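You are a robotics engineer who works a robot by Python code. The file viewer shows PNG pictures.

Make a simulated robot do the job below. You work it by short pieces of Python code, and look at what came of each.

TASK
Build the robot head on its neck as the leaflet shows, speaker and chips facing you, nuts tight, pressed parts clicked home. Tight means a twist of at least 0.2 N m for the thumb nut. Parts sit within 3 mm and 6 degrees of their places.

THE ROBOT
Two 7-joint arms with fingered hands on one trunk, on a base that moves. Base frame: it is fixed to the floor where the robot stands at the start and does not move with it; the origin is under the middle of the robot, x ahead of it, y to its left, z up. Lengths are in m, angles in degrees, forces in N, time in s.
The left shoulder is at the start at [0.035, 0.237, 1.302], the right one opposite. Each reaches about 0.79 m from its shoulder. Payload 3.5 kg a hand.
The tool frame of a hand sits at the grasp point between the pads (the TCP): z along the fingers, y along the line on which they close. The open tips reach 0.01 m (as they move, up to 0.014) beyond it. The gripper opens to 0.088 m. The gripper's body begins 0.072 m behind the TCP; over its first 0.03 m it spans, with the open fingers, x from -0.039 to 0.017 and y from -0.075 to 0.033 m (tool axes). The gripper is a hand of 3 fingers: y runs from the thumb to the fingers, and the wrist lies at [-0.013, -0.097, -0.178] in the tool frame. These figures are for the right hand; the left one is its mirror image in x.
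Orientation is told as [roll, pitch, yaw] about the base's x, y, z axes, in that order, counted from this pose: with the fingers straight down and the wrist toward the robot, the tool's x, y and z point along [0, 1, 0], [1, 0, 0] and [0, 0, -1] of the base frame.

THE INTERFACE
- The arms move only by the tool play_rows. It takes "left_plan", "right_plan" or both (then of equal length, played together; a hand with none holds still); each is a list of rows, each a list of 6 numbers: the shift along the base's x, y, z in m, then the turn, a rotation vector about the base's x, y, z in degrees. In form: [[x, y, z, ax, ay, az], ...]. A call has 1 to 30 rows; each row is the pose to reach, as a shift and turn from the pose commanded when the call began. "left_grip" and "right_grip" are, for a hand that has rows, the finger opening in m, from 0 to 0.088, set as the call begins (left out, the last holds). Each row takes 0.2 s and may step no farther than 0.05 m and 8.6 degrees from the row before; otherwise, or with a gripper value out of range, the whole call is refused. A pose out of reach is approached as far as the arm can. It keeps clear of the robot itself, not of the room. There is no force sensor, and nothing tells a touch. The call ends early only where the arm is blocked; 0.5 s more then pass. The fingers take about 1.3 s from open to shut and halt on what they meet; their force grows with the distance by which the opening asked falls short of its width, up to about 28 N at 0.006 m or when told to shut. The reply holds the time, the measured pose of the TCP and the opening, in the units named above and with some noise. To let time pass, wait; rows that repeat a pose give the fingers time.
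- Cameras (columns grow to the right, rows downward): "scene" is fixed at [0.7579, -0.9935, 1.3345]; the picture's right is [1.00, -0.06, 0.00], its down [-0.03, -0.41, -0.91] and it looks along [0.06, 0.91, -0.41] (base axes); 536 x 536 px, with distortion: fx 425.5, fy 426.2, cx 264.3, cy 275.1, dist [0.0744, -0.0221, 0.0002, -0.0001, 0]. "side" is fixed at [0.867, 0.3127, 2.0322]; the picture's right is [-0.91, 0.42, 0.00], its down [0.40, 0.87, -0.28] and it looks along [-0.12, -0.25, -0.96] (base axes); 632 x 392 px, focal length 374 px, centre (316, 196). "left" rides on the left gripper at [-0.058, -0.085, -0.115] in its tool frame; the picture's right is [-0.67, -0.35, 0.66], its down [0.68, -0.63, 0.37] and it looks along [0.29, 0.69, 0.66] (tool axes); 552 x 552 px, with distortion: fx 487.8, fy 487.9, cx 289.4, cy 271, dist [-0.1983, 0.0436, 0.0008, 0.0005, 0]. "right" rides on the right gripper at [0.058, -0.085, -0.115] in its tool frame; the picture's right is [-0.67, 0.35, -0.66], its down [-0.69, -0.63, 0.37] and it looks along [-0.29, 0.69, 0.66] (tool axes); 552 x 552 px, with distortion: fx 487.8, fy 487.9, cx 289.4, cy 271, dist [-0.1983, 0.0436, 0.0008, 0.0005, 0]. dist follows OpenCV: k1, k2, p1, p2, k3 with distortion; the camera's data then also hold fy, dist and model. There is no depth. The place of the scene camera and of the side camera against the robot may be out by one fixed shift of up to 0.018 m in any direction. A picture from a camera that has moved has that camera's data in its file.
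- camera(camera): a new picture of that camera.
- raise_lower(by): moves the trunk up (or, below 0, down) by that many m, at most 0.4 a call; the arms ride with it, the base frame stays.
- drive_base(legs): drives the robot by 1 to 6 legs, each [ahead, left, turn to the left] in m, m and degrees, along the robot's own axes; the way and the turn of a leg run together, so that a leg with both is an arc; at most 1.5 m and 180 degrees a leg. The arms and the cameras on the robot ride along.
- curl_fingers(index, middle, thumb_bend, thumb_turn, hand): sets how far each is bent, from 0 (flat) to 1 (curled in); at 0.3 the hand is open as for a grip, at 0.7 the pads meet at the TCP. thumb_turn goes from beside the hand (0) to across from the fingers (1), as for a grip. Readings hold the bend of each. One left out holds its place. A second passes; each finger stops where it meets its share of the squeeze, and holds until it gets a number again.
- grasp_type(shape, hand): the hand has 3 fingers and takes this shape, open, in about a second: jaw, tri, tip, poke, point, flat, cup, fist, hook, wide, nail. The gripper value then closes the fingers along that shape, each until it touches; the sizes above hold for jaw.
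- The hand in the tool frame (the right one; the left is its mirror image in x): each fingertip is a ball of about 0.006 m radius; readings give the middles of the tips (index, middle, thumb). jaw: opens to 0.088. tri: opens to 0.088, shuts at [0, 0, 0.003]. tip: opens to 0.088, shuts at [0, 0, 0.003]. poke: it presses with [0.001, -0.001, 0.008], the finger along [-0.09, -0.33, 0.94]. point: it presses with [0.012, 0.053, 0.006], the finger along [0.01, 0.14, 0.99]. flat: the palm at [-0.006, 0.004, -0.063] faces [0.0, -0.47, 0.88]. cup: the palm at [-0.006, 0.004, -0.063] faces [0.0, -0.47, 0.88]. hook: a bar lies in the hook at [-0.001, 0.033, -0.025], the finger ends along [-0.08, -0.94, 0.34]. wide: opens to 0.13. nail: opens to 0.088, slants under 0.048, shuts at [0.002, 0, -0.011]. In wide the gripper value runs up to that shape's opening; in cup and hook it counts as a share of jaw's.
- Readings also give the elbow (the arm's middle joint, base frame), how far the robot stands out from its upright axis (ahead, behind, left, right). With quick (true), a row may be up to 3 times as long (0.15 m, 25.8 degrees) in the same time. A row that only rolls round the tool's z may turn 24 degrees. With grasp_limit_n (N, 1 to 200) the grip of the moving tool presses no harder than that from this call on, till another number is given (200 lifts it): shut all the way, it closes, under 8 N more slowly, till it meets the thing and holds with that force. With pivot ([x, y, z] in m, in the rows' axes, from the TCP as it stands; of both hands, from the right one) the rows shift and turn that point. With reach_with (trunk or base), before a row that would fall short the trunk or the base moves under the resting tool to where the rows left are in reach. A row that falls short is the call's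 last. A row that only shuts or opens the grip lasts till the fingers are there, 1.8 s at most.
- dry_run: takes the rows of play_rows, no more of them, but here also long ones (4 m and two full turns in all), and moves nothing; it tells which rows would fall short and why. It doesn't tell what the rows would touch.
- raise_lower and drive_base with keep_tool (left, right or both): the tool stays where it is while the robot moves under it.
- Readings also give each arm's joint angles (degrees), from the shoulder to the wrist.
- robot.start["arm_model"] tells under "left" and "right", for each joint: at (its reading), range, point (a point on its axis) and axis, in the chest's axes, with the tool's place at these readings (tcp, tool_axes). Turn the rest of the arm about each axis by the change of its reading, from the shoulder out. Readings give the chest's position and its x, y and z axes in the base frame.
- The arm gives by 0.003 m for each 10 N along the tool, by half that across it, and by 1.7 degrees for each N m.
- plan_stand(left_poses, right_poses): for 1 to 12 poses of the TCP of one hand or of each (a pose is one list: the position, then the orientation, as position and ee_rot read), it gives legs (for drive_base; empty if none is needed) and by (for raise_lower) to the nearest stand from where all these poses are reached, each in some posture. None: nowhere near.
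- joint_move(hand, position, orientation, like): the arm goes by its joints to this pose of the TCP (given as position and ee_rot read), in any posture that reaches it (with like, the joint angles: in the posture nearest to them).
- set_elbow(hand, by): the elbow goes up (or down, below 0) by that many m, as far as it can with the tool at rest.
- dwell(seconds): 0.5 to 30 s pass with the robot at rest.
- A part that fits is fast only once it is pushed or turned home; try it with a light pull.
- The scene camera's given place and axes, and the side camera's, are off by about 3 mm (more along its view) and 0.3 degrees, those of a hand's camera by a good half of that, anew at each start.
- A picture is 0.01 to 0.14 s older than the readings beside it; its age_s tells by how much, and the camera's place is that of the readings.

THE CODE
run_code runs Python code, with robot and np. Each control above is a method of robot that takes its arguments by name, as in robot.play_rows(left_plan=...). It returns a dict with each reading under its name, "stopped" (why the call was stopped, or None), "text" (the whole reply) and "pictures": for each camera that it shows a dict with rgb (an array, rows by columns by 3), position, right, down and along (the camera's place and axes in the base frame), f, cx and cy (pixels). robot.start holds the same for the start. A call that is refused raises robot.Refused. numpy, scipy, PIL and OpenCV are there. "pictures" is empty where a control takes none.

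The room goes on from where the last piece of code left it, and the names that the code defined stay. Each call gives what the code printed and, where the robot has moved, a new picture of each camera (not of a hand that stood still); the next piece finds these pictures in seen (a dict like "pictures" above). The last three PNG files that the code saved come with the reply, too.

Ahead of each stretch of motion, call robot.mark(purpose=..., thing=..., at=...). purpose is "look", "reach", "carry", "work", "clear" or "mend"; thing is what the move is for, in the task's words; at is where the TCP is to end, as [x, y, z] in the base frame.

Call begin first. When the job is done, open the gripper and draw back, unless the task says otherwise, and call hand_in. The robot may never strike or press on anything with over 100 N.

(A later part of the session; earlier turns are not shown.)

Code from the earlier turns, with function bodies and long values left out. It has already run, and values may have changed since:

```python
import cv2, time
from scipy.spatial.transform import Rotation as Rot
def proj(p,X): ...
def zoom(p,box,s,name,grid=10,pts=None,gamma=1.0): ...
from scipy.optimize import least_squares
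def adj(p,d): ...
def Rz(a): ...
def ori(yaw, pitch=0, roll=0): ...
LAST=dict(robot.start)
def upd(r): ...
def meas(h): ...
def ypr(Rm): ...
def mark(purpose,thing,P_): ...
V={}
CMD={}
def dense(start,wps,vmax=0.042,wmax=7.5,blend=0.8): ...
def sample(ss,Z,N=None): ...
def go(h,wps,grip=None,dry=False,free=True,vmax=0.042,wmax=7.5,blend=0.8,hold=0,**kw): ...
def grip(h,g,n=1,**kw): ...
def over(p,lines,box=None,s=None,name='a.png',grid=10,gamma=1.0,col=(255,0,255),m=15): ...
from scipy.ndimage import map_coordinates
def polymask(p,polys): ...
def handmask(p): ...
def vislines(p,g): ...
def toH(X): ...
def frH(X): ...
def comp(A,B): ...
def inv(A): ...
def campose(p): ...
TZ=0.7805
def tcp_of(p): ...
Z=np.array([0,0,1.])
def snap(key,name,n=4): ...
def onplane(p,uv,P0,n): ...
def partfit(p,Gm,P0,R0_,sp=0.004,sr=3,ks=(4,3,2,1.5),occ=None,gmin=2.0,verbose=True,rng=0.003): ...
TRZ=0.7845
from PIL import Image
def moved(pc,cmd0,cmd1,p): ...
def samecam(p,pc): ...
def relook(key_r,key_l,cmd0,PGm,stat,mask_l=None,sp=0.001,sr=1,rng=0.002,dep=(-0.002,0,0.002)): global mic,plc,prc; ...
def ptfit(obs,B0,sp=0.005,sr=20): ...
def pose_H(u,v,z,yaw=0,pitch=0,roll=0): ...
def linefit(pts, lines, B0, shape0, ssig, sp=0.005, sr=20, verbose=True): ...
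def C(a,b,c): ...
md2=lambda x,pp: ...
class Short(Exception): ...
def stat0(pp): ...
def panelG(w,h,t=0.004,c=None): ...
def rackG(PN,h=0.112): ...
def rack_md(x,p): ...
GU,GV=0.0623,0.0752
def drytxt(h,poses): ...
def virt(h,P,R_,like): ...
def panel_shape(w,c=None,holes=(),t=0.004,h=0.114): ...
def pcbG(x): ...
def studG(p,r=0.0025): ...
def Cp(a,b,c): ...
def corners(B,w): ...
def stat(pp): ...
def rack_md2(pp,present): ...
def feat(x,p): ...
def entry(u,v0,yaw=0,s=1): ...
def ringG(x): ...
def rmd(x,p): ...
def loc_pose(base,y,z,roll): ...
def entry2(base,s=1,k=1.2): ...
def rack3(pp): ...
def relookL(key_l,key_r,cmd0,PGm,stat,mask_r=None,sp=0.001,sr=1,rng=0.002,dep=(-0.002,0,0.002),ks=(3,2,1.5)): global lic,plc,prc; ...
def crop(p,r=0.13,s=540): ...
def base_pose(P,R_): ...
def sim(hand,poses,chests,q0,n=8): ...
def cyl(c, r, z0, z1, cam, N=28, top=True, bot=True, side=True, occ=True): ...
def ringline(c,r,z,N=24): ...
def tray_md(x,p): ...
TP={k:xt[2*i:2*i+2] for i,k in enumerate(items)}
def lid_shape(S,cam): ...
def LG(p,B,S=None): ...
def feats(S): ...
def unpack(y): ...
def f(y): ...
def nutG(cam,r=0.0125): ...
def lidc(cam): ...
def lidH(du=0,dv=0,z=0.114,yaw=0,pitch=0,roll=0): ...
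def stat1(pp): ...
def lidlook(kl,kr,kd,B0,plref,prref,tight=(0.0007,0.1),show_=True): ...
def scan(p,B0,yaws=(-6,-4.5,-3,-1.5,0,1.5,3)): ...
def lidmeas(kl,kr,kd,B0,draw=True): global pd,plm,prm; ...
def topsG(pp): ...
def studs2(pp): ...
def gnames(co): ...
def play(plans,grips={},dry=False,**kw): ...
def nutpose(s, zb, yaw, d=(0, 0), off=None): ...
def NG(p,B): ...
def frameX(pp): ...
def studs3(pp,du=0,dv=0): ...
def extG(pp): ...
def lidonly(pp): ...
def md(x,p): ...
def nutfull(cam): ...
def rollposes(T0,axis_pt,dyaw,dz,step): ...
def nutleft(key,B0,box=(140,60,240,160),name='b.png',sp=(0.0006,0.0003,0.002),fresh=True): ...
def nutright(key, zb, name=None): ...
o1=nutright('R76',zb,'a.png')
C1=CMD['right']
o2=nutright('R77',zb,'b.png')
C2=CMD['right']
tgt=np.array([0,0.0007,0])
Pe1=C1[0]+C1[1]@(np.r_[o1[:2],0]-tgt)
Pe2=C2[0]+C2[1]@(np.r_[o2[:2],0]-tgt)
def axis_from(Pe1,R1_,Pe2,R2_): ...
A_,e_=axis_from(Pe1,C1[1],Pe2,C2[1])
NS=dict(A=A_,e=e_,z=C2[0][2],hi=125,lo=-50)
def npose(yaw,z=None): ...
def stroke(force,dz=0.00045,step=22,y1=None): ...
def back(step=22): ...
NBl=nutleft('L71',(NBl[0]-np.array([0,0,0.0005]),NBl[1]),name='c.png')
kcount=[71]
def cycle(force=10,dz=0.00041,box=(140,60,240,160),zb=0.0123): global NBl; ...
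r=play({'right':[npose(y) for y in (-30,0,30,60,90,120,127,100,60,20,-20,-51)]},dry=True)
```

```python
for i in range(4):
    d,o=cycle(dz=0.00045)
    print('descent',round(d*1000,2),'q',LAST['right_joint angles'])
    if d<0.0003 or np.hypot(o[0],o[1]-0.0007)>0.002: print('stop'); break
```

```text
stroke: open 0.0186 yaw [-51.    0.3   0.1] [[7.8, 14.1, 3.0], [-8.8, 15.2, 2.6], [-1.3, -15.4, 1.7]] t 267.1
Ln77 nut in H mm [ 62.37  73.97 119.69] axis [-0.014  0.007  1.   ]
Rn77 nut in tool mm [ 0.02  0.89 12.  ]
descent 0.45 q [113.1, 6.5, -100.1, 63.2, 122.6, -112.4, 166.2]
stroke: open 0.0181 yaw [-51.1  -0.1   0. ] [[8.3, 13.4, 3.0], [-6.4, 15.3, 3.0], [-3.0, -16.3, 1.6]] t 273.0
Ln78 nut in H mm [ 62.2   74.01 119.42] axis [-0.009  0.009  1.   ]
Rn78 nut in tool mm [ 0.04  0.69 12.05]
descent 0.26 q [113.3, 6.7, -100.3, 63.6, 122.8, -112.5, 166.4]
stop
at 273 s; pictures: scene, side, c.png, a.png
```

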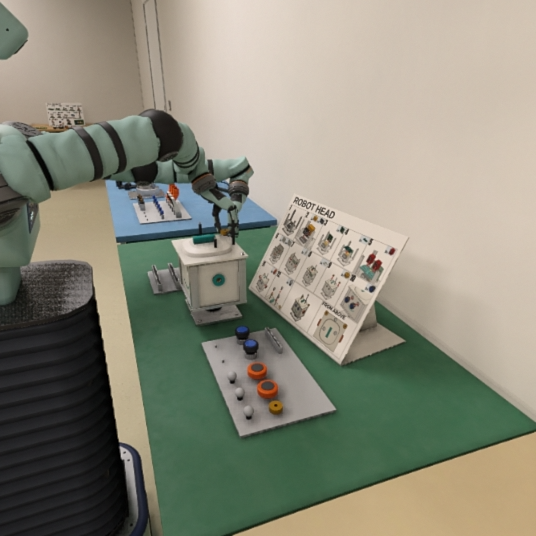

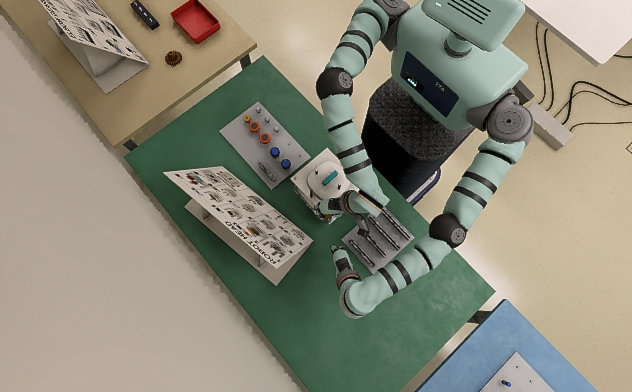

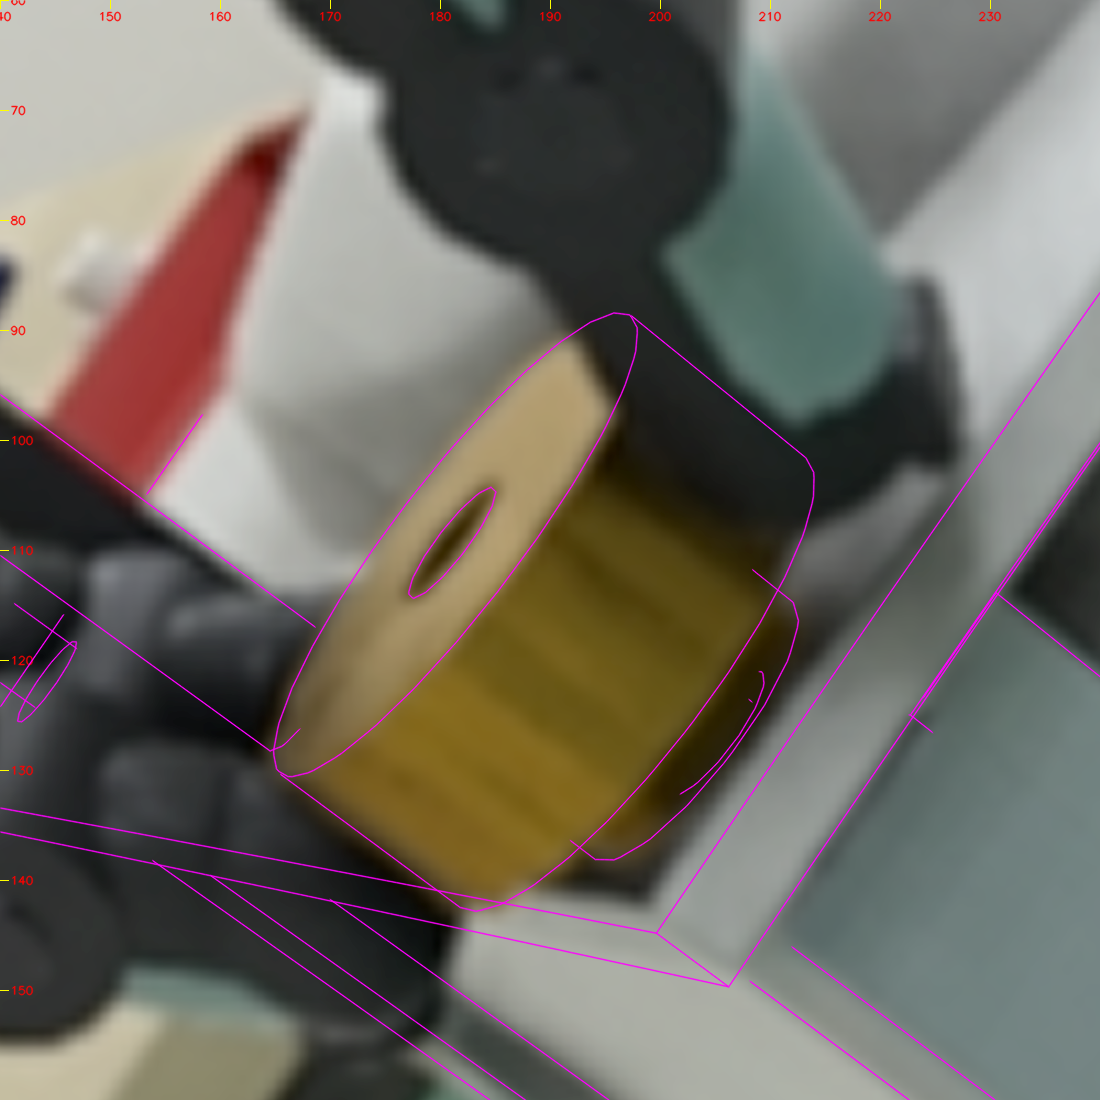

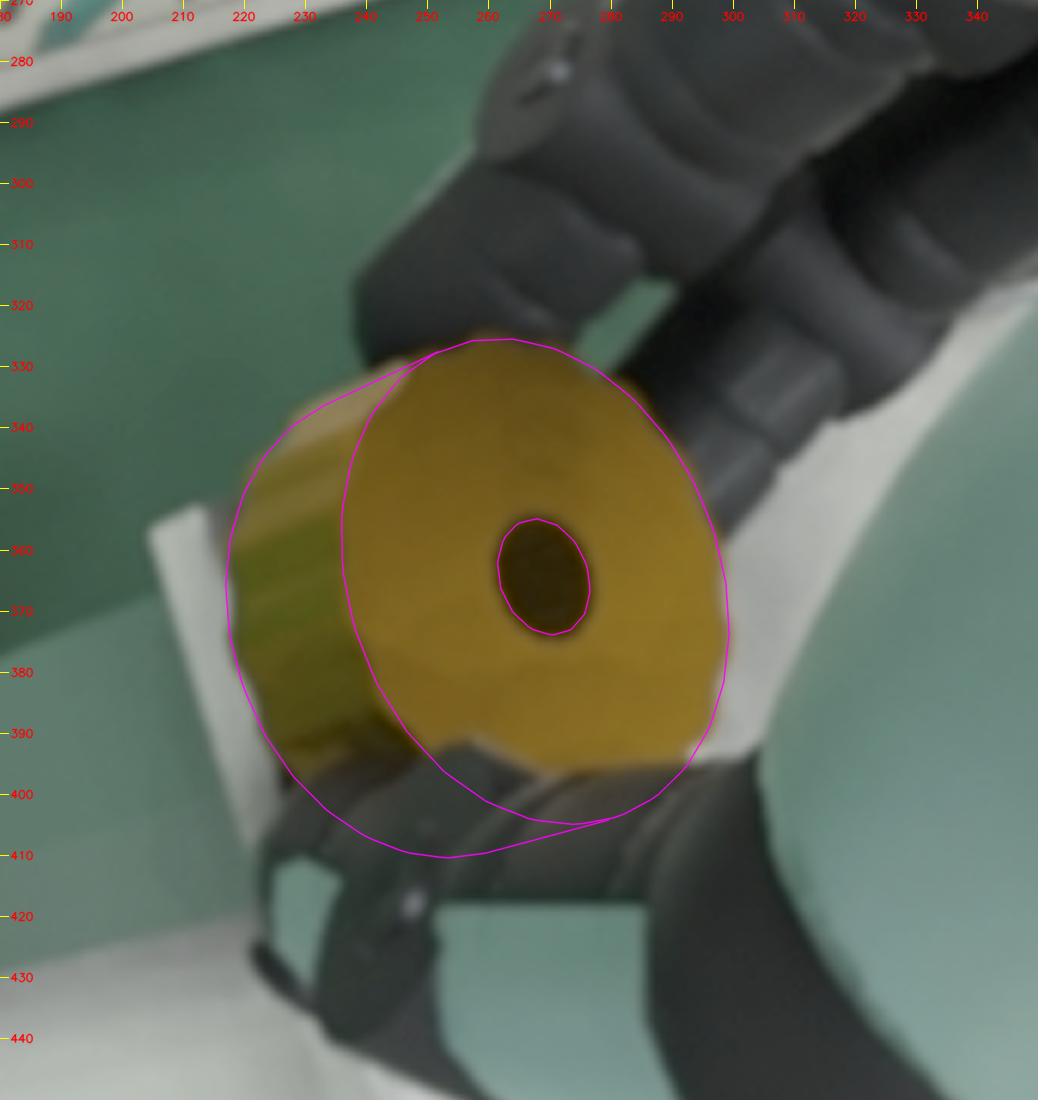

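```python
BD=np.array([[0.786,-0.105,TZ+0.003],[0.858,-0.52,TZ+0.003],[0.934,-0.08,1.04]]); bn=np.cross(BD[1]-BD[0],BD[2]-BD[0]); bn/=np.linalg.norm(bn)
def camdelta(p1,p2,planes):
    # pose change of the camera from p1 to p2 (table frame), from tracked points on known planes
    g1=cv2.cvtColor(p1['rgb'].astype(np.uint8),cv2.COLOR_RGB2GRAY); g2=cv2.cvtColor(p2['rgb'].astype(np.uint8),cv2.COLOR_RGB2GRAY)
    hm=cv2.dilate((handmask(p1)|handmask(p2)).astype(np.uint8),np.ones((21,21),np.uint8))>0
    X=[];U=[]
    for poly,P0_,n_ in planes:
        m=(polymask(p1,[poly])&~hm).astype(np.uint8)*255
        c=cv2.goodFeaturesToTrack(g1,200,0.02,6,mask=m)
        if c is None: continue
        c2,st_,er=cv2.calcOpticalFlowPyrLK(g1,g2,c,None,winSize=(15,15),maxLevel=2); k=st_.ravel()>0
        X.append(onplane(p1,c[k,0]+0.5,P0_,n_)); U.append(c2[k,0]+0.5)
    X=np.concatenate(X); U=np.concatenate(U)
    f_=lambda y:np.r_[((proj(adj(p1,y),X)-U)/0.15).ravel(),y[:3]/0.002]
    s_=least_squares(f_,np.zeros(6),loss='soft_l1',x_scale=1e-3); c=adj(p1,s_.x)
    D=comp(campose(c),inv(campose(p1))); T1_=tcp_of(p1); T2_=tcp_of(c)
    cov=np.linalg.inv(s_.jac.T@s_.jac)
    print(len(X),'pts rms',(np.sqrt(np.mean(s_.fun[:-3]**2))*0.15).round(2),'rot deg',Rot.from_matrix(D[1]).as_rotvec(degrees=True).round(3),'sd',np.degrees(np.sqrt(np.diag(cov))[3:]).round(3),'tcp shift mm',((T2_[0]-T1_[0])*1000).round(2))
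    return Rot.from_matrix(D[1]).as_rotvec(degrees=True)[2]
PLN=[([(85,5),(500,5),(420,150),(330,215),(230,275),(50,320)],BD[0],bn),([(420,430),(480,420),(520,552),(380,552)],frH([0,0,0.145]),Z)]
pa=V['Rn78']
r=grip('right',0.030,n=1); pb=snap('R79','right')
d=camdelta(pa,pb,PLN); print('torque ~',-d/1.7)
_=camdelta(V['Rn77'],pb,PLN)
```

```text
right open 0.03 at [ 0.7185 -0.114   0.9681] ypr [-51.1  -0.2  -0. ] tips [[0.0074, 0.0204, 0.0035], [-0.0071, 0.0219, 0.0045], [-0.0011, -0.0222, 0.0022]] t 274.3
209 pts rms 0.15 rot deg [-0.146 -0.06   0.1  ] sd [0.006 0.008 0.005] tcp shift mm [-0.38 -0.32  0.33]
torque ~ -0.05858484623025289
210 pts rms 0.31 rot deg [-0.35  -0.023  0.124] sd [0.007 0.009 0.006] tcp shift mm [-0.28 -0.84 -0.35]
at 274 s; pictures: scene, right, side
```

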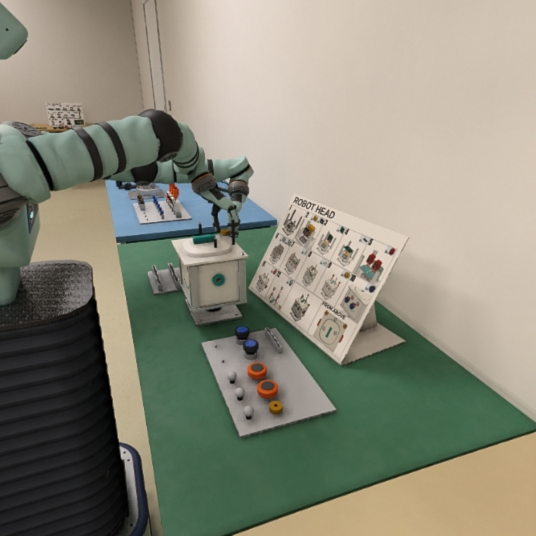

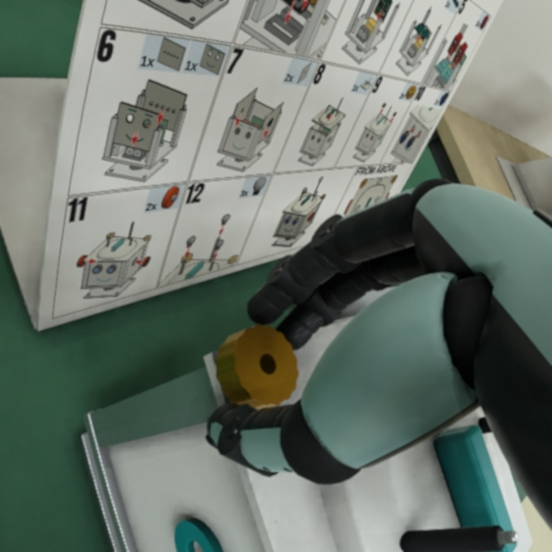

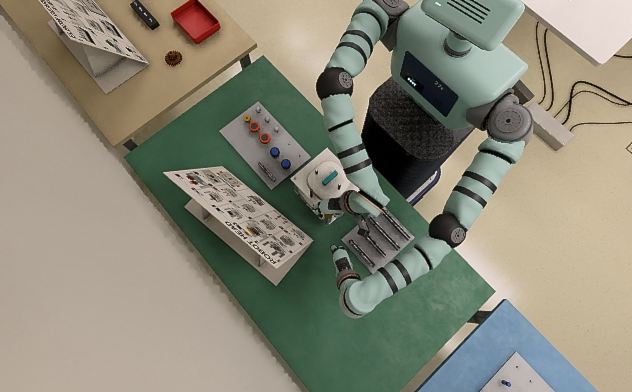

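```python
NS['cur']=-51
ps=[npose(y) for y in(-28,-5,18)]
play({'right':ps}); NS['cur']=18
r=grip('right',0.0,n=2,grasp_limit_n=200)
TS_=[]
def tstep(y,tag):
    y0=NS['cur']; n=int(np.ceil(abs(y-y0)/6)); 
    if n: play({'right':[npose(y0+(y-y0)*(i+1)/n) for i in range(n)]})
    NS['cur']=y; pl=snap('Lt'+tag,'left'); pr=snap('Rt'+tag,'right'); TS_.append((y,pl,pr))
    print(y,'yaw',ypr(meas('right')[1]).round(1),'open',LAST['right_opening'],(np.array(LAST['right_fingertips'])*1000).round(1).tolist(),LAST['time'])
tstep(18,'0')
for i,y in enumerate((8,-2,-12)): tstep(y,str(i+1))
def strip(lst,idx,box,s,name,gamma=0.7):
    ims=[zoom(t[idx],box,s,None,gamma=gamma) for t in lst]
    rows=[np.concatenate(ims[i:i+2],1) for i in range(0,len(ims)-1,2)]
    Image.fromarray(np.concatenate(rows,0)).save(name)
strip(TS_,1,(150,70,230,150),6.5,'a.png'); strip(TS_,2,(190,280,340,450),3.4,'b.png')
```

```text
right open 0.0178 at [ 0.7176 -0.1128  0.9704] ypr [18.  0.  0.] tips [[0.0073, 0.0135, 0.0022], [-0.0076, 0.0141, 0.003], [0.0003, -0.0167, 0.0023]] t 276.8
18 yaw [18.  0.  0.] open 0.0178 [[7.3, 13.5, 2.2], [-7.6, 14.1, 3.0], [0.3, -16.7, 2.3]] 276.8
8 yaw [8.3 0.1 0.2] open 0.0158 [[7.4, 11.8, 3.1], [-10.0, 14.2, 2.9], [-4.4, -14.5, 1.9]] 277.7
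-2 yaw [-2.   0.2  0.2] open 0.014 [[8.0, 12.0, 3.2], [-3.2, 14.4, 3.4], [-3.7, -16.3, 1.9]] 278.6
-12 yaw [-12.2   0.1   0.1] open 0.0139 [[9.4, 13.7, 2.9], [-11.6, 10.1, 1.1], [-2.2, -15.7, 2.0]] 279.5
at 279 s; pictures: scene, right, side, a.png, b.png
```

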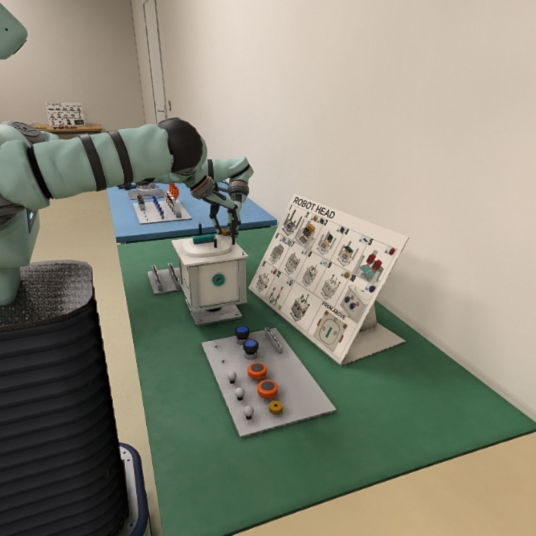

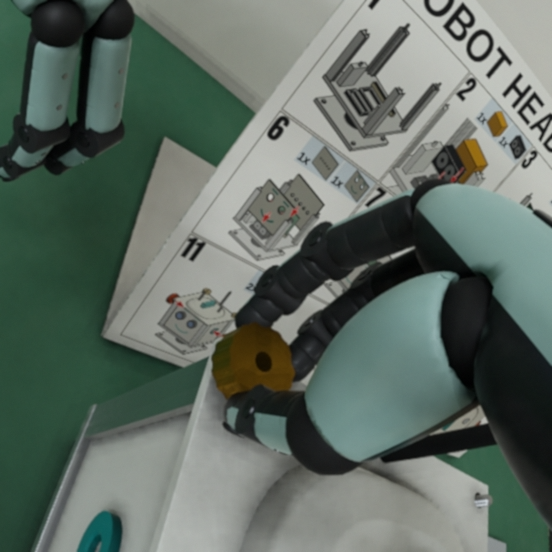

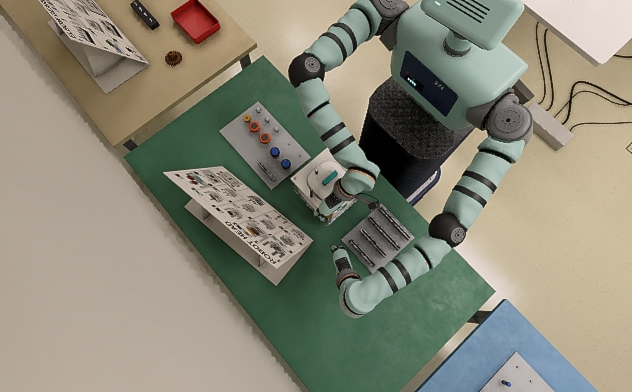

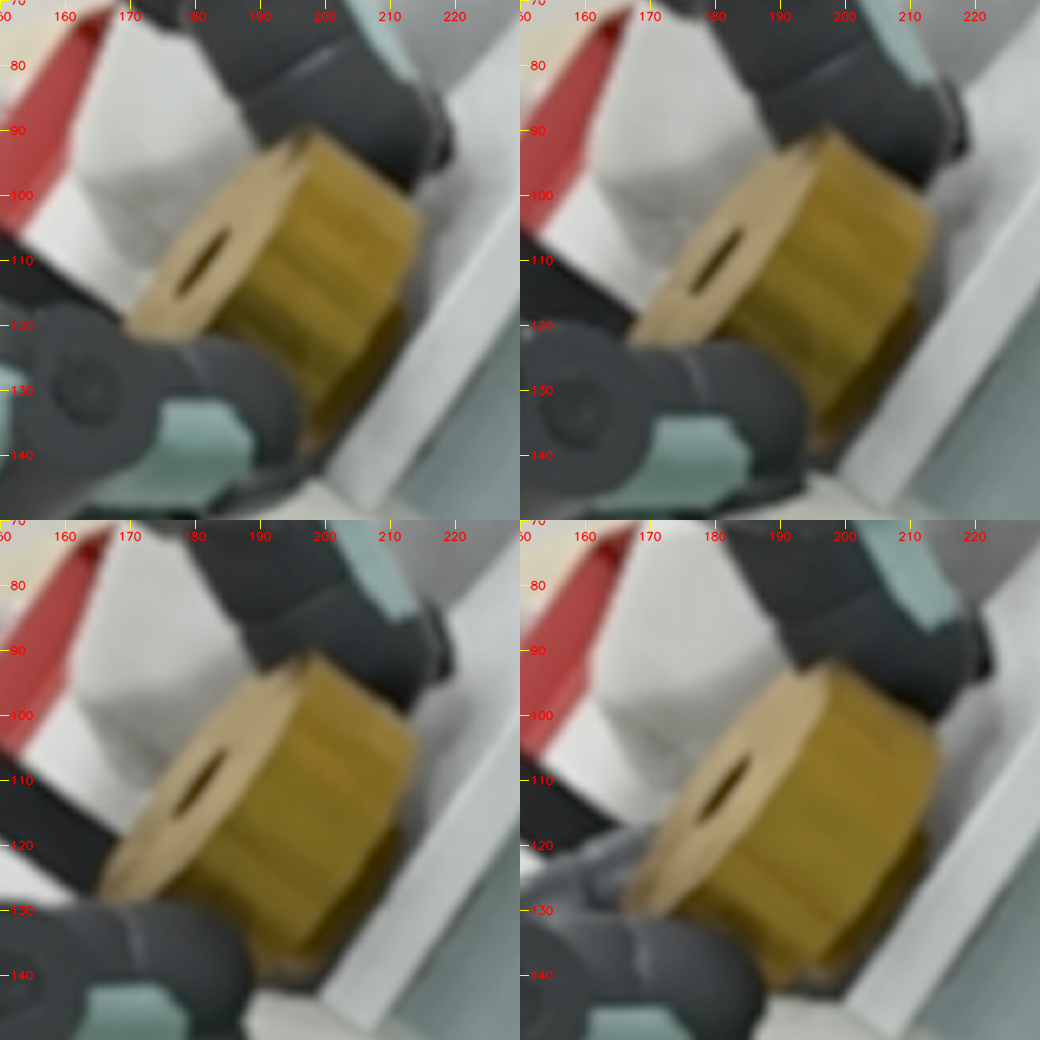

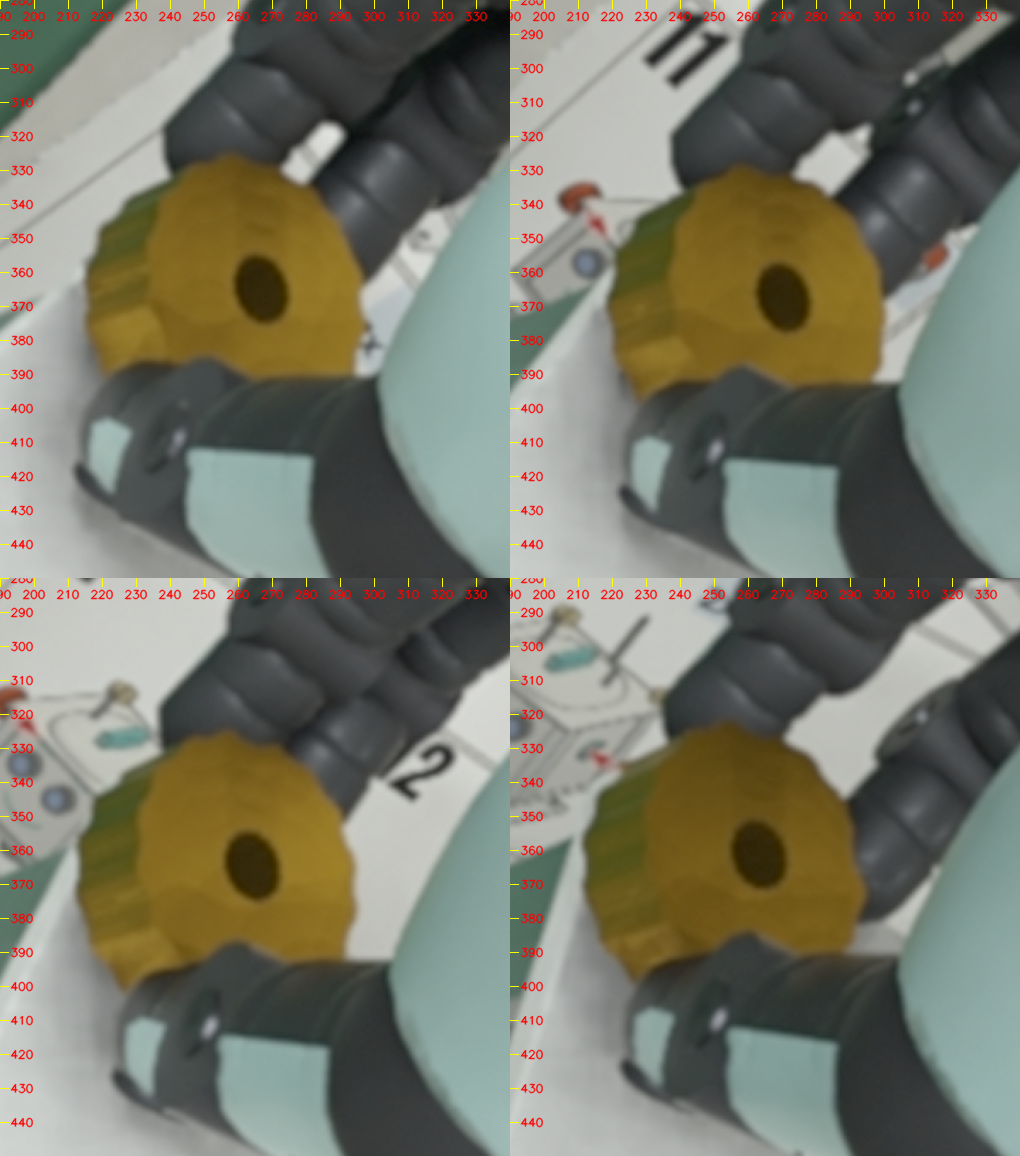

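```python
def warp_plane(p1,p2,P0_,n_):
    # p1's picture as p2 would see it if all lay on the plane
    H_,W_=p2['rgb'].shape[:2]; gx,gy=np.meshgrid(np.arange(0,W_+1,8),np.arange(0,H_+1,8))
    X=onplane(p2,np.c_[gx.ravel(),gy.ravel()]+0.5,P0_,n_); q=proj(p1,X)-0.5
    mx=cv2.resize(q[:,0].reshape(gx.shape).astype(np.float32),None,fx=1,fy=1); my=q[:,1].reshape(gx.shape).astype(np.float32)
    yy,xx=np.mgrid[0:H_,0:W_]; mx=map_coordinates(mx,[yy/8,xx/8],order=1).astype(np.float32); my=map_coordinates(my,[yy/8,xx/8],order=1).astype(np.float32)
    out=dict(p2); out['rgb']=cv2.remap(p1['rgb'].astype(np.uint8),mx,my,cv2.INTER_CUBIC); ok=cv2.remap((~handmask(p1)).astype(np.uint8),mx,my,cv2.INTER_NEAREST)>0
    return out,ok
def windup(p1,p2):
    p2m=moved(p1,p1['cmd'],p2['cmd'],p2); w,ok=warp_plane(p1,p2m,BD[0],bn)
    e1=BD[1]-BD[0]; e2=BD[2]-BD[0]; t=np.linspace(0.03,0.97,15)
    poly=np.array([BD[0]+a*e1+0.03*e2 for a in t]+[BD[0]+0.97*e1+a*e2 for a in t]+[BD[0]+a*e1+0.97*e2 for a in t[::-1]]+[BD[0]+0.03*e1+a*e2 for a in t[::-1]])
    yy,xx=np.mgrid[0:552:4,0:552:4]; X=onplane(p2m,np.c_[xx.ravel(),yy.ravel()],BD[0],bn); ab=np.linalg.lstsq(np.c_[e1,e2],(X-BD[0]).T,rcond=None)[0].T
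    m=cv2.resize((((ab>0.02)&(ab<0.98)).all(1)&((X-p2m['position'])@p2m['along']>0)).reshape(xx.shape).astype(np.uint8),(552,552),interpolation=cv2.INTER_NEAREST)>0
    m&=ok&~handmask(p2); m=cv2.erode(m.astype(np.uint8),np.ones((17,17),np.uint8))
    g1=cv2.cvtColor(w['rgb'],cv2.COLOR_RGB2GRAY); g2=cv2.cvtColor(p2['rgb'].astype(np.uint8),cv2.COLOR_RGB2GRAY)
    c=cv2.goodFeaturesToTrack(g1,250,0.02,5,mask=m*255); c2,st_,er=cv2.calcOpticalFlowPyrLK(g1,g2,c,None,winSize=(15,15),maxLevel=2); k=st_.ravel()>0
    X=onplane(p2m,c[k,0]+0.5,BD[0],bn); U=c2[k,0]+0.5
    f_=lambda y:np.r_[((proj(adj(p2m,y),X)-U)/0.2).ravel(),y[:3]/0.002]
    s_=least_squares(f_,np.zeros(6),loss='soft_l1',x_scale=1e-3); cc_=adj(p2m,s_.x); D=comp(campose(cc_),inv(campose(p2m)))
    rv=Rot.from_matrix(D[1]).as_rotvec(degrees=True)
    print(len(X),'pts rms',(np.sqrt(np.median(s_.fun[:-3]**2))*0.2).round(2),'extra rot',rv.round(3),'tcp shift',((tcp_of(cc_)[0]-tcp_of(p2m)[0])*1000).round(2)); return rv[2]
def ribphase(p,zb=0.0122,Ns=None):
    T_=tcp_of(p); B=partfit(p,nutfull,T_[0]+T_[1]@np.array([0,0.0007,zb]),np.eye(3),sp=(0.003,0.003,0.0003),sr=0.01,rng=0.004,verbose=False)
    yw=ypr(p['cmd'][1])[0]; Rr=Rz(ypr(T_[1])[0]); th=np.radians(np.arange(-100,35,1.5)); rr=np.linspace(0.0105,0.0145,41)
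    X=B[0]+np.array([0,0,0.014])+(np.stack([np.cos(th)[:,None]*rr,np.sin(th)[:,None]*rr,0*th[:,None]*rr],-1).reshape(-1,3))@Rr.T
    q=proj(p,X)-0.5; im=p['rgb'].astype(float); f_=(im[...,0]-im[...,2])/(im.sum(2)/3+20)
    v=map_coordinates(f_,[q[:,1],q[:,0]],order=1).reshape(len(th),len(rr)); v=(v-v[:,-5:].mean(1,keepdims=True))/(v[:,:5].mean(1,keepdims=True)-v[:,-5:].mean(1,keepdims=True))
    r_=np.clip(v,0,1).mean(1)*4; r_=r_-np.polyval(np.polyfit(th,r_,4),th)
    if Ns: return {N:round(float(abs((r_*np.exp(-1j*N*th)).mean())),3) for N in Ns}
    c=(r_*np.exp(-1j*NR*th)).mean(); return (-np.degrees(np.angle(c))/NR+yw)%(360/NR),abs(c)
print(ribphase(V['R79'],Ns=range(12,26))); print(ribphase(V['Rt0'],Ns=range(12,26)))
for i in range(3): windup(V['Rt%d'%i],V['Rt%d'%(i+1)])
```

```text
{12: 0.045, 13: 0.038, 14: 0.066, 15: 0.101, 16: 0.101, 17: 0.071, 18: 0.041, 19: 0.026, 20: 0.008, 21: 0.014, 22: 0.02, 23: 0.014, 24: 0.004, 25: 0.006}
{12: 0.079, 13: 0.046, 14: 0.016, 15: 0.086, 16: 0.123, 17: 0.105, 18: 0.046, 19: 0.013, 20: 0.038, 21: 0.025, 22: 0.004, 23: 0.02, 24: 0.022, 25: 0.023}
16 pts rms 1.77 extra rot [ 6.927  5.58  11.134] tcp shift [ -3.65 -34.36  18.43]
58 pts rms 1.51 extra rot [-1.163  0.679 -9.225] tcp shift [14.94 24.41 -1.1 ]
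144 pts rms 0.26 extra rot [ 0.133 -0.595  0.39 ] tcp shift [-0.62 -1.89 -1.49]
at 279 s; pictures: none, as the robot has not moved
```

```python
NR=16
for k in('Rn75','Rn76','Rn77','Rn78','R79','Rt0','Rt1','Rt2','Rt3'): print(k,round(ypr(V[k]['cmd'][1])[0],1),np.round(ribphase(V[k]),2))
print({k:v for k,v in robot.start.items() if k not in('pictures','arm_model','text')}); print(robot.start['text'][:1500])
```

```text
Rn75 -51.0 [12.41  0.07]
Rn76 -51.0 [17.64  0.1 ]
Rn77 -51.0 [17.71  0.12]
Rn78 -51.0 [17.69  0.11]
R79 -51.0 [18.03  0.1 ]
Rt0 18.0 [17.43  0.12]
Rt1 8.0 [15.73  0.05]
Rt2 -2.0 [14.38  0.09]
Rt3 -12.0 [8.19 0.05]
{'stopped': None, 'time': 0.0, 'left_position': [0.457, 0.1859, 1.1634], 'left_ee_rot': [0.0, 0.2, 0.0], 'left_opening': 0.0879, 'left_shape': 'jaw', 'left_bend': [0.3, 0.3, 0.3, 0.97], 'left_fingertips': [[-0.0053, 0.0491, 0.002], [0.0087, 0.0502, 0.0027], [-0.0005, -0.0498, 0.0015]], 'left_joint angles': [64.5, 63.8, -47.5, 123.9, 92.1, -108.2, 103.3], 'left_elbow': [0.2438, 0.4561, 1.281], 'right_position': [0.4149, -0.2115, 1.0902], 'right_ee_rot': [0.0, 0.1, 0.1], 'right_opening': 0.0876, 'right_shape': 'jaw', 'right_bend': [0.3, 0.3, 0.3, 0.97], 'right_fingertips': [[0.0046, 0.0495, 0.002], [-0.0089, 0.0493, 0.0042], [0.001, -0.0492, 0.0002]], 'right_joint angles': [25.3, -4.6, 7.2, 131.8, 62.9, -158.9, 65.1], 'right_elbow': [0.1652, -0.2081, 1.0257], 'trunk travel left (down, up)': [-0.366, 0.089], 'robot x, y, heading': [0.0036, -0.0009, 0.0], 'stands out': [0.52, 0.23, 0.524, 0.304], 'chest position': [-0.0204, -0.0001, 1.2909], 'chest axes': [[0.9997, 0.0, -0.0245], [0.0, 1.0, -0.0006], [0.0245, 0.0006, 0.9997]]}
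time: 0.0
left_position: [0.457, 0.1859, 1.1634]
left_ee_rot: [0.0, 0.2, 0.0]
left_opening: 0.0879
left_shape: jaw
left_bend: [0.3, 0.3, 0.3, 0.97]
left_fingertips: [[-0.0053, 0.0491, 0.002], [0.0087, 0.0502, 0.0027], [-0.0005, -0.0498, 0.0015]]
left_joint angles: [64.5, 63.8, -47.5, 123.9, 92.1, -108.2, 103.3]
left_elbow: [0.2438, 0.4561, 1.281]
right_position: [0.4149, -0.2115, 1.0902]
right_ee_rot: [0.0, 0.1, 0.1]
right_opening: 0.0876
right_shape: jaw
right_bend: [0.3, 0.3, 0.3, 0.97]
right_fingertips: [[0.0046, 0.0495, 0.002], [-0.0089, 0.0493, 0.0042], [0.001, -0.0492, 0.0002]]
right_joint angles: [25.3, -4.6, 7.2, 131.8, 62.9, -158.9, 65.1]
right_elbow: [0.1652, -0.2081, 1.0257]
trunk travel left (down, up): [-0.366, 0.089]
robot x, y, heading: [0.0036, -0.0009, 0.0]
stands out: [0.52, 0.23, 0.524, 0.304]
chest position: [-0.0204, -0.0001, 1.2909]
chest axes: [[0.9997, 0.0, -0.0245], [0.0, 1.0, -0.0006], [0.0245, 0.0006, 0.9997]]
at 279 s; pictures: none, as the robot has not moved
```

```python
for i,y in enumerate((-22,-32)): tstep(y,str(i+4)); print(np.round(ribphase(V['Rt%d'%(i+4)]),2))
r=upd(robot.dwell(seconds=0.5)); pa=snap('Rt6','right'); print(np.round(ribphase(pa),2),(np.array(LAST['right_fingertips'])*1000).round(1).tolist(),LAST['right_joint angles'],LAST['right_ee_rot'])
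r=grip('right',0.030,n=1); pb=snap('Rt7','right'); print(np.round(ribphase(pb),2),LAST['right_joint angles'],LAST['right_ee_rot'])
windup(V['Rt5'],pa); windup(pa,pb)
strip([(0,V[k]) for k in('Rt4','Rt5','Rt6','Rt7')],1,(190,280,340,450),3.4,'b.png')
```

```text
-22 yaw [-21.9   0.2  -0. ] open 0.0129 [[10.4, 12.5, 3.1], [-10.1, 11.6, 1.9], [-1.3, -14.7, 3.0]] 280.3
[10.58  0.05]
-32 yaw [-32.   -0.1  -0.2] open 0.0137 [[6.8, 14.5, 2.9], [-10.1, 11.6, 1.9], [-1.2, -14.7, 2.5]] 281.2
[3.3  0.07]
[22.39  0.05] [[5.8, 15.7, 3.1], [-9.7, 9.2, 2.0], [0.5, -14.4, 1.5]] [110.2, 13.6, -95.7, 76.0, 107.4, -105.7, 153.0] [-0.2, -0.1, -15.6]
right open 0.0311 at [ 0.7193 -0.1126  0.9689] ypr [-32.3  -0.2  -0.2] tips [[0.0074, 0.0215, 0.0038], [-0.0085, 0.0203, 0.0038], [0.0002, -0.023, 0.0014]] t 283.1
[22.36  0.1 ] [110.4, 13.3, -95.6, 75.5, 107.6, -105.8, 153.1] [-0.2, -0.2, -15.8]
248 pts rms 0.03 extra rot [-0.003  0.016 -0.056] tcp shift [-0.67 -1.91 -0.13]
250 pts rms 0.1 extra rot [-0.028 -0.068 -0.269] tcp shift [2.48 3.01 0.45]
at 283 s; pictures: scene, right, side, b.png
```

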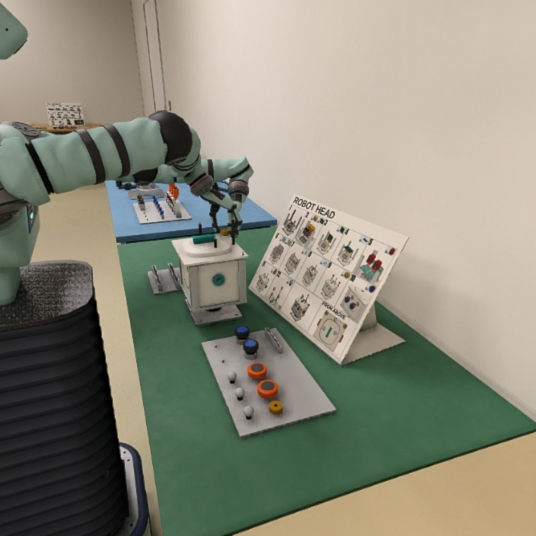

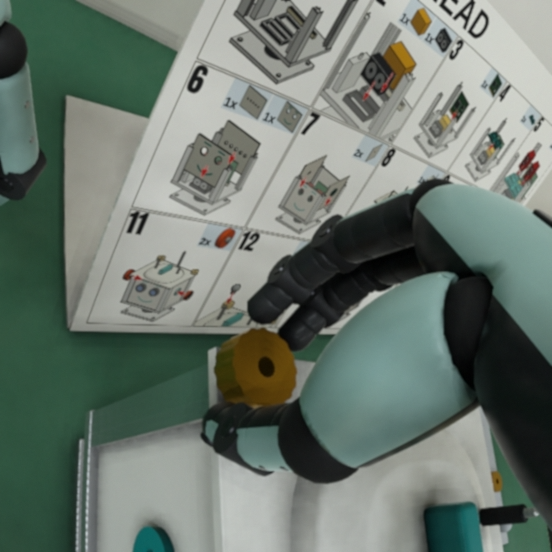

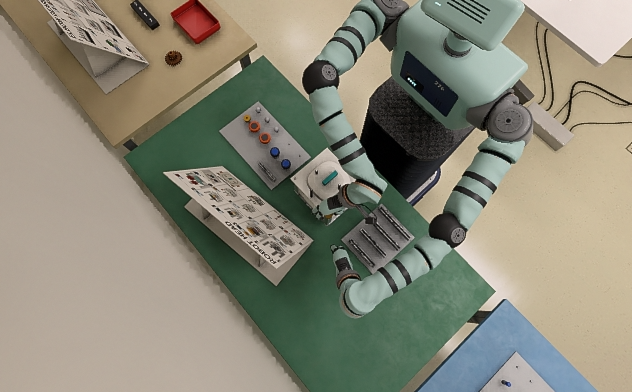

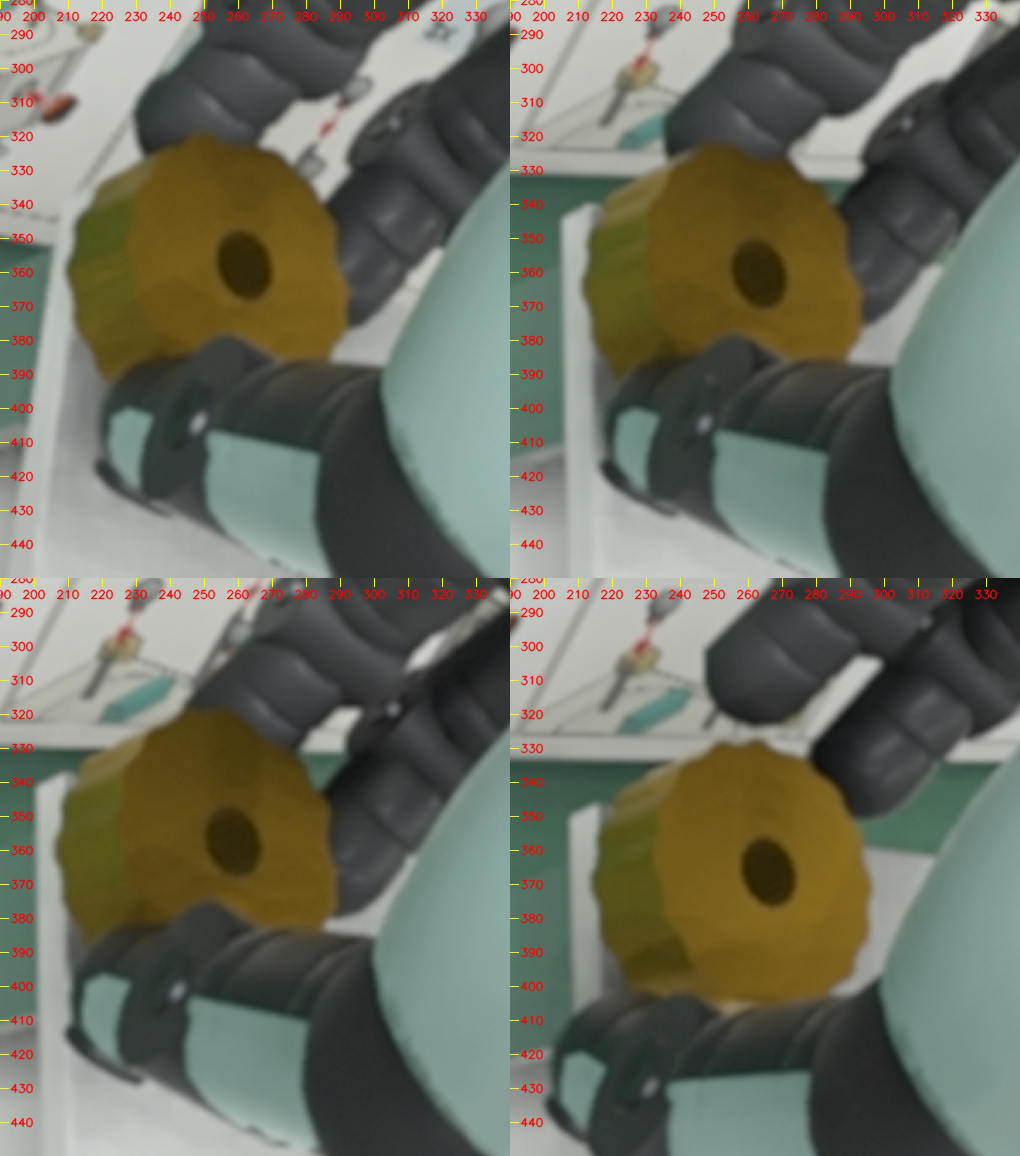

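```python
Pa,Ra=CMD['right']; P2=np.array([TP['nut2'][0],TP['nut2'][1],TRZ+0.012]); print(P2)
wr=[(Pa+np.array([0,0,0.02]),Ra,0.02),(Pa+np.array([0.01,-0.01,0.085]),ori(-20)),(np.array([0.72,-0.30,1.05]),ori(5)),(np.array([0.68,-0.55,0.93]),ori(20)),(P2+np.array([0,0,0.055]),ori(20),0.03)]
r=go('right',wr+[(P2,ori(20))],free=False,dry=True)
NL=frH([GU,GV,0.128]); NRt=frH([GU,-GV,0.128])
for rl in(45,55,65):
    Rm=ori(20,0,-rl); print(rl,Rm[:,2].round(2))
    w=[(np.array([0.74,-0.02,0.99]),ori(-45,0,-rl/2)),(NL-0.05*Rm[:,2],Rm),(NL,Rm),(NL,ori(-25,0,-rl))]
    ps=sample(*dense(CMD['left'],w,0.042,7.5,0.8)); print(len(ps),drytxt('left',ps[::2]+ps[-1:]))
```

```text
[ 0.6706 -0.6075  0.7965]
every row is in reach
right fingertips at the last pose, as now bent (base frame): [[0.828, -0.376, 0.796], [0.837, -0.388, 0.796], [0.797, -0.407, 0.797]]
45 [ 0.24 -0.66 -0.71]
27 left hand would fall short: row 9, 10, 11, 12, 13, 14, 15 (row 9: the arm would meet the other arm; short by 0.012 m and 12.0 degrees; another posture of the arm reaches the last pose; with reach_with the robot looks for a place from which the rows are in reach)
55 [ 0.28 -0.77 -0.57]
28 left hand would fall short: row 11 (row 11: the arm would meet the other arm; short by 0.025 m and 3.0 degrees; another posture of the arm reaches the last pose; with reach_with the robot looks for a place from which the rows are in reach)
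65 [ 0.31 -0.85 -0.42]
28 every row is in reach
at 283 s; pictures: scene, side
```

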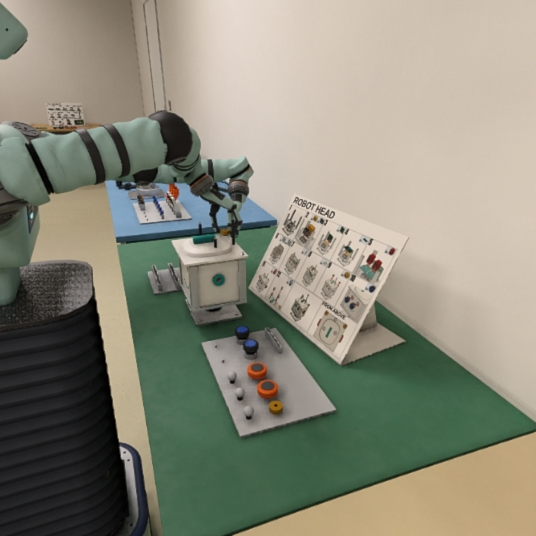

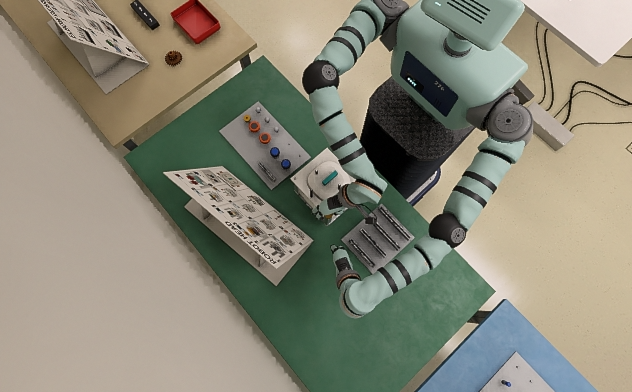

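```python
mark('reach','second thumb nut',P2)
r=go('right',wr,free=False)
pr=snap('R80','right')
c0=np.r_[P2[:2],TRZ]
over(pr,vislines(pr,NG(pr,(c0,np.eye(3)))),box=(60,250,340,500),name='a.png',gamma=0.8)
pl=snap('L72','left'); NBl=nutleft('L72',NBl,name='b.png',fresh=False)
```

```text
right 19 rows; at [ 0.6698 -0.6084  0.8555] ypr [19.9  0.   0. ] err mm [-0.8 -0.9  4. ] open 0.0309 t 287.9
L72 nut in H mm [ 62.15  74.1  119.52] axis [-0.004  0.006  1.   ]
at 288 s; pictures: scene, right, side, a.png, b.png
```

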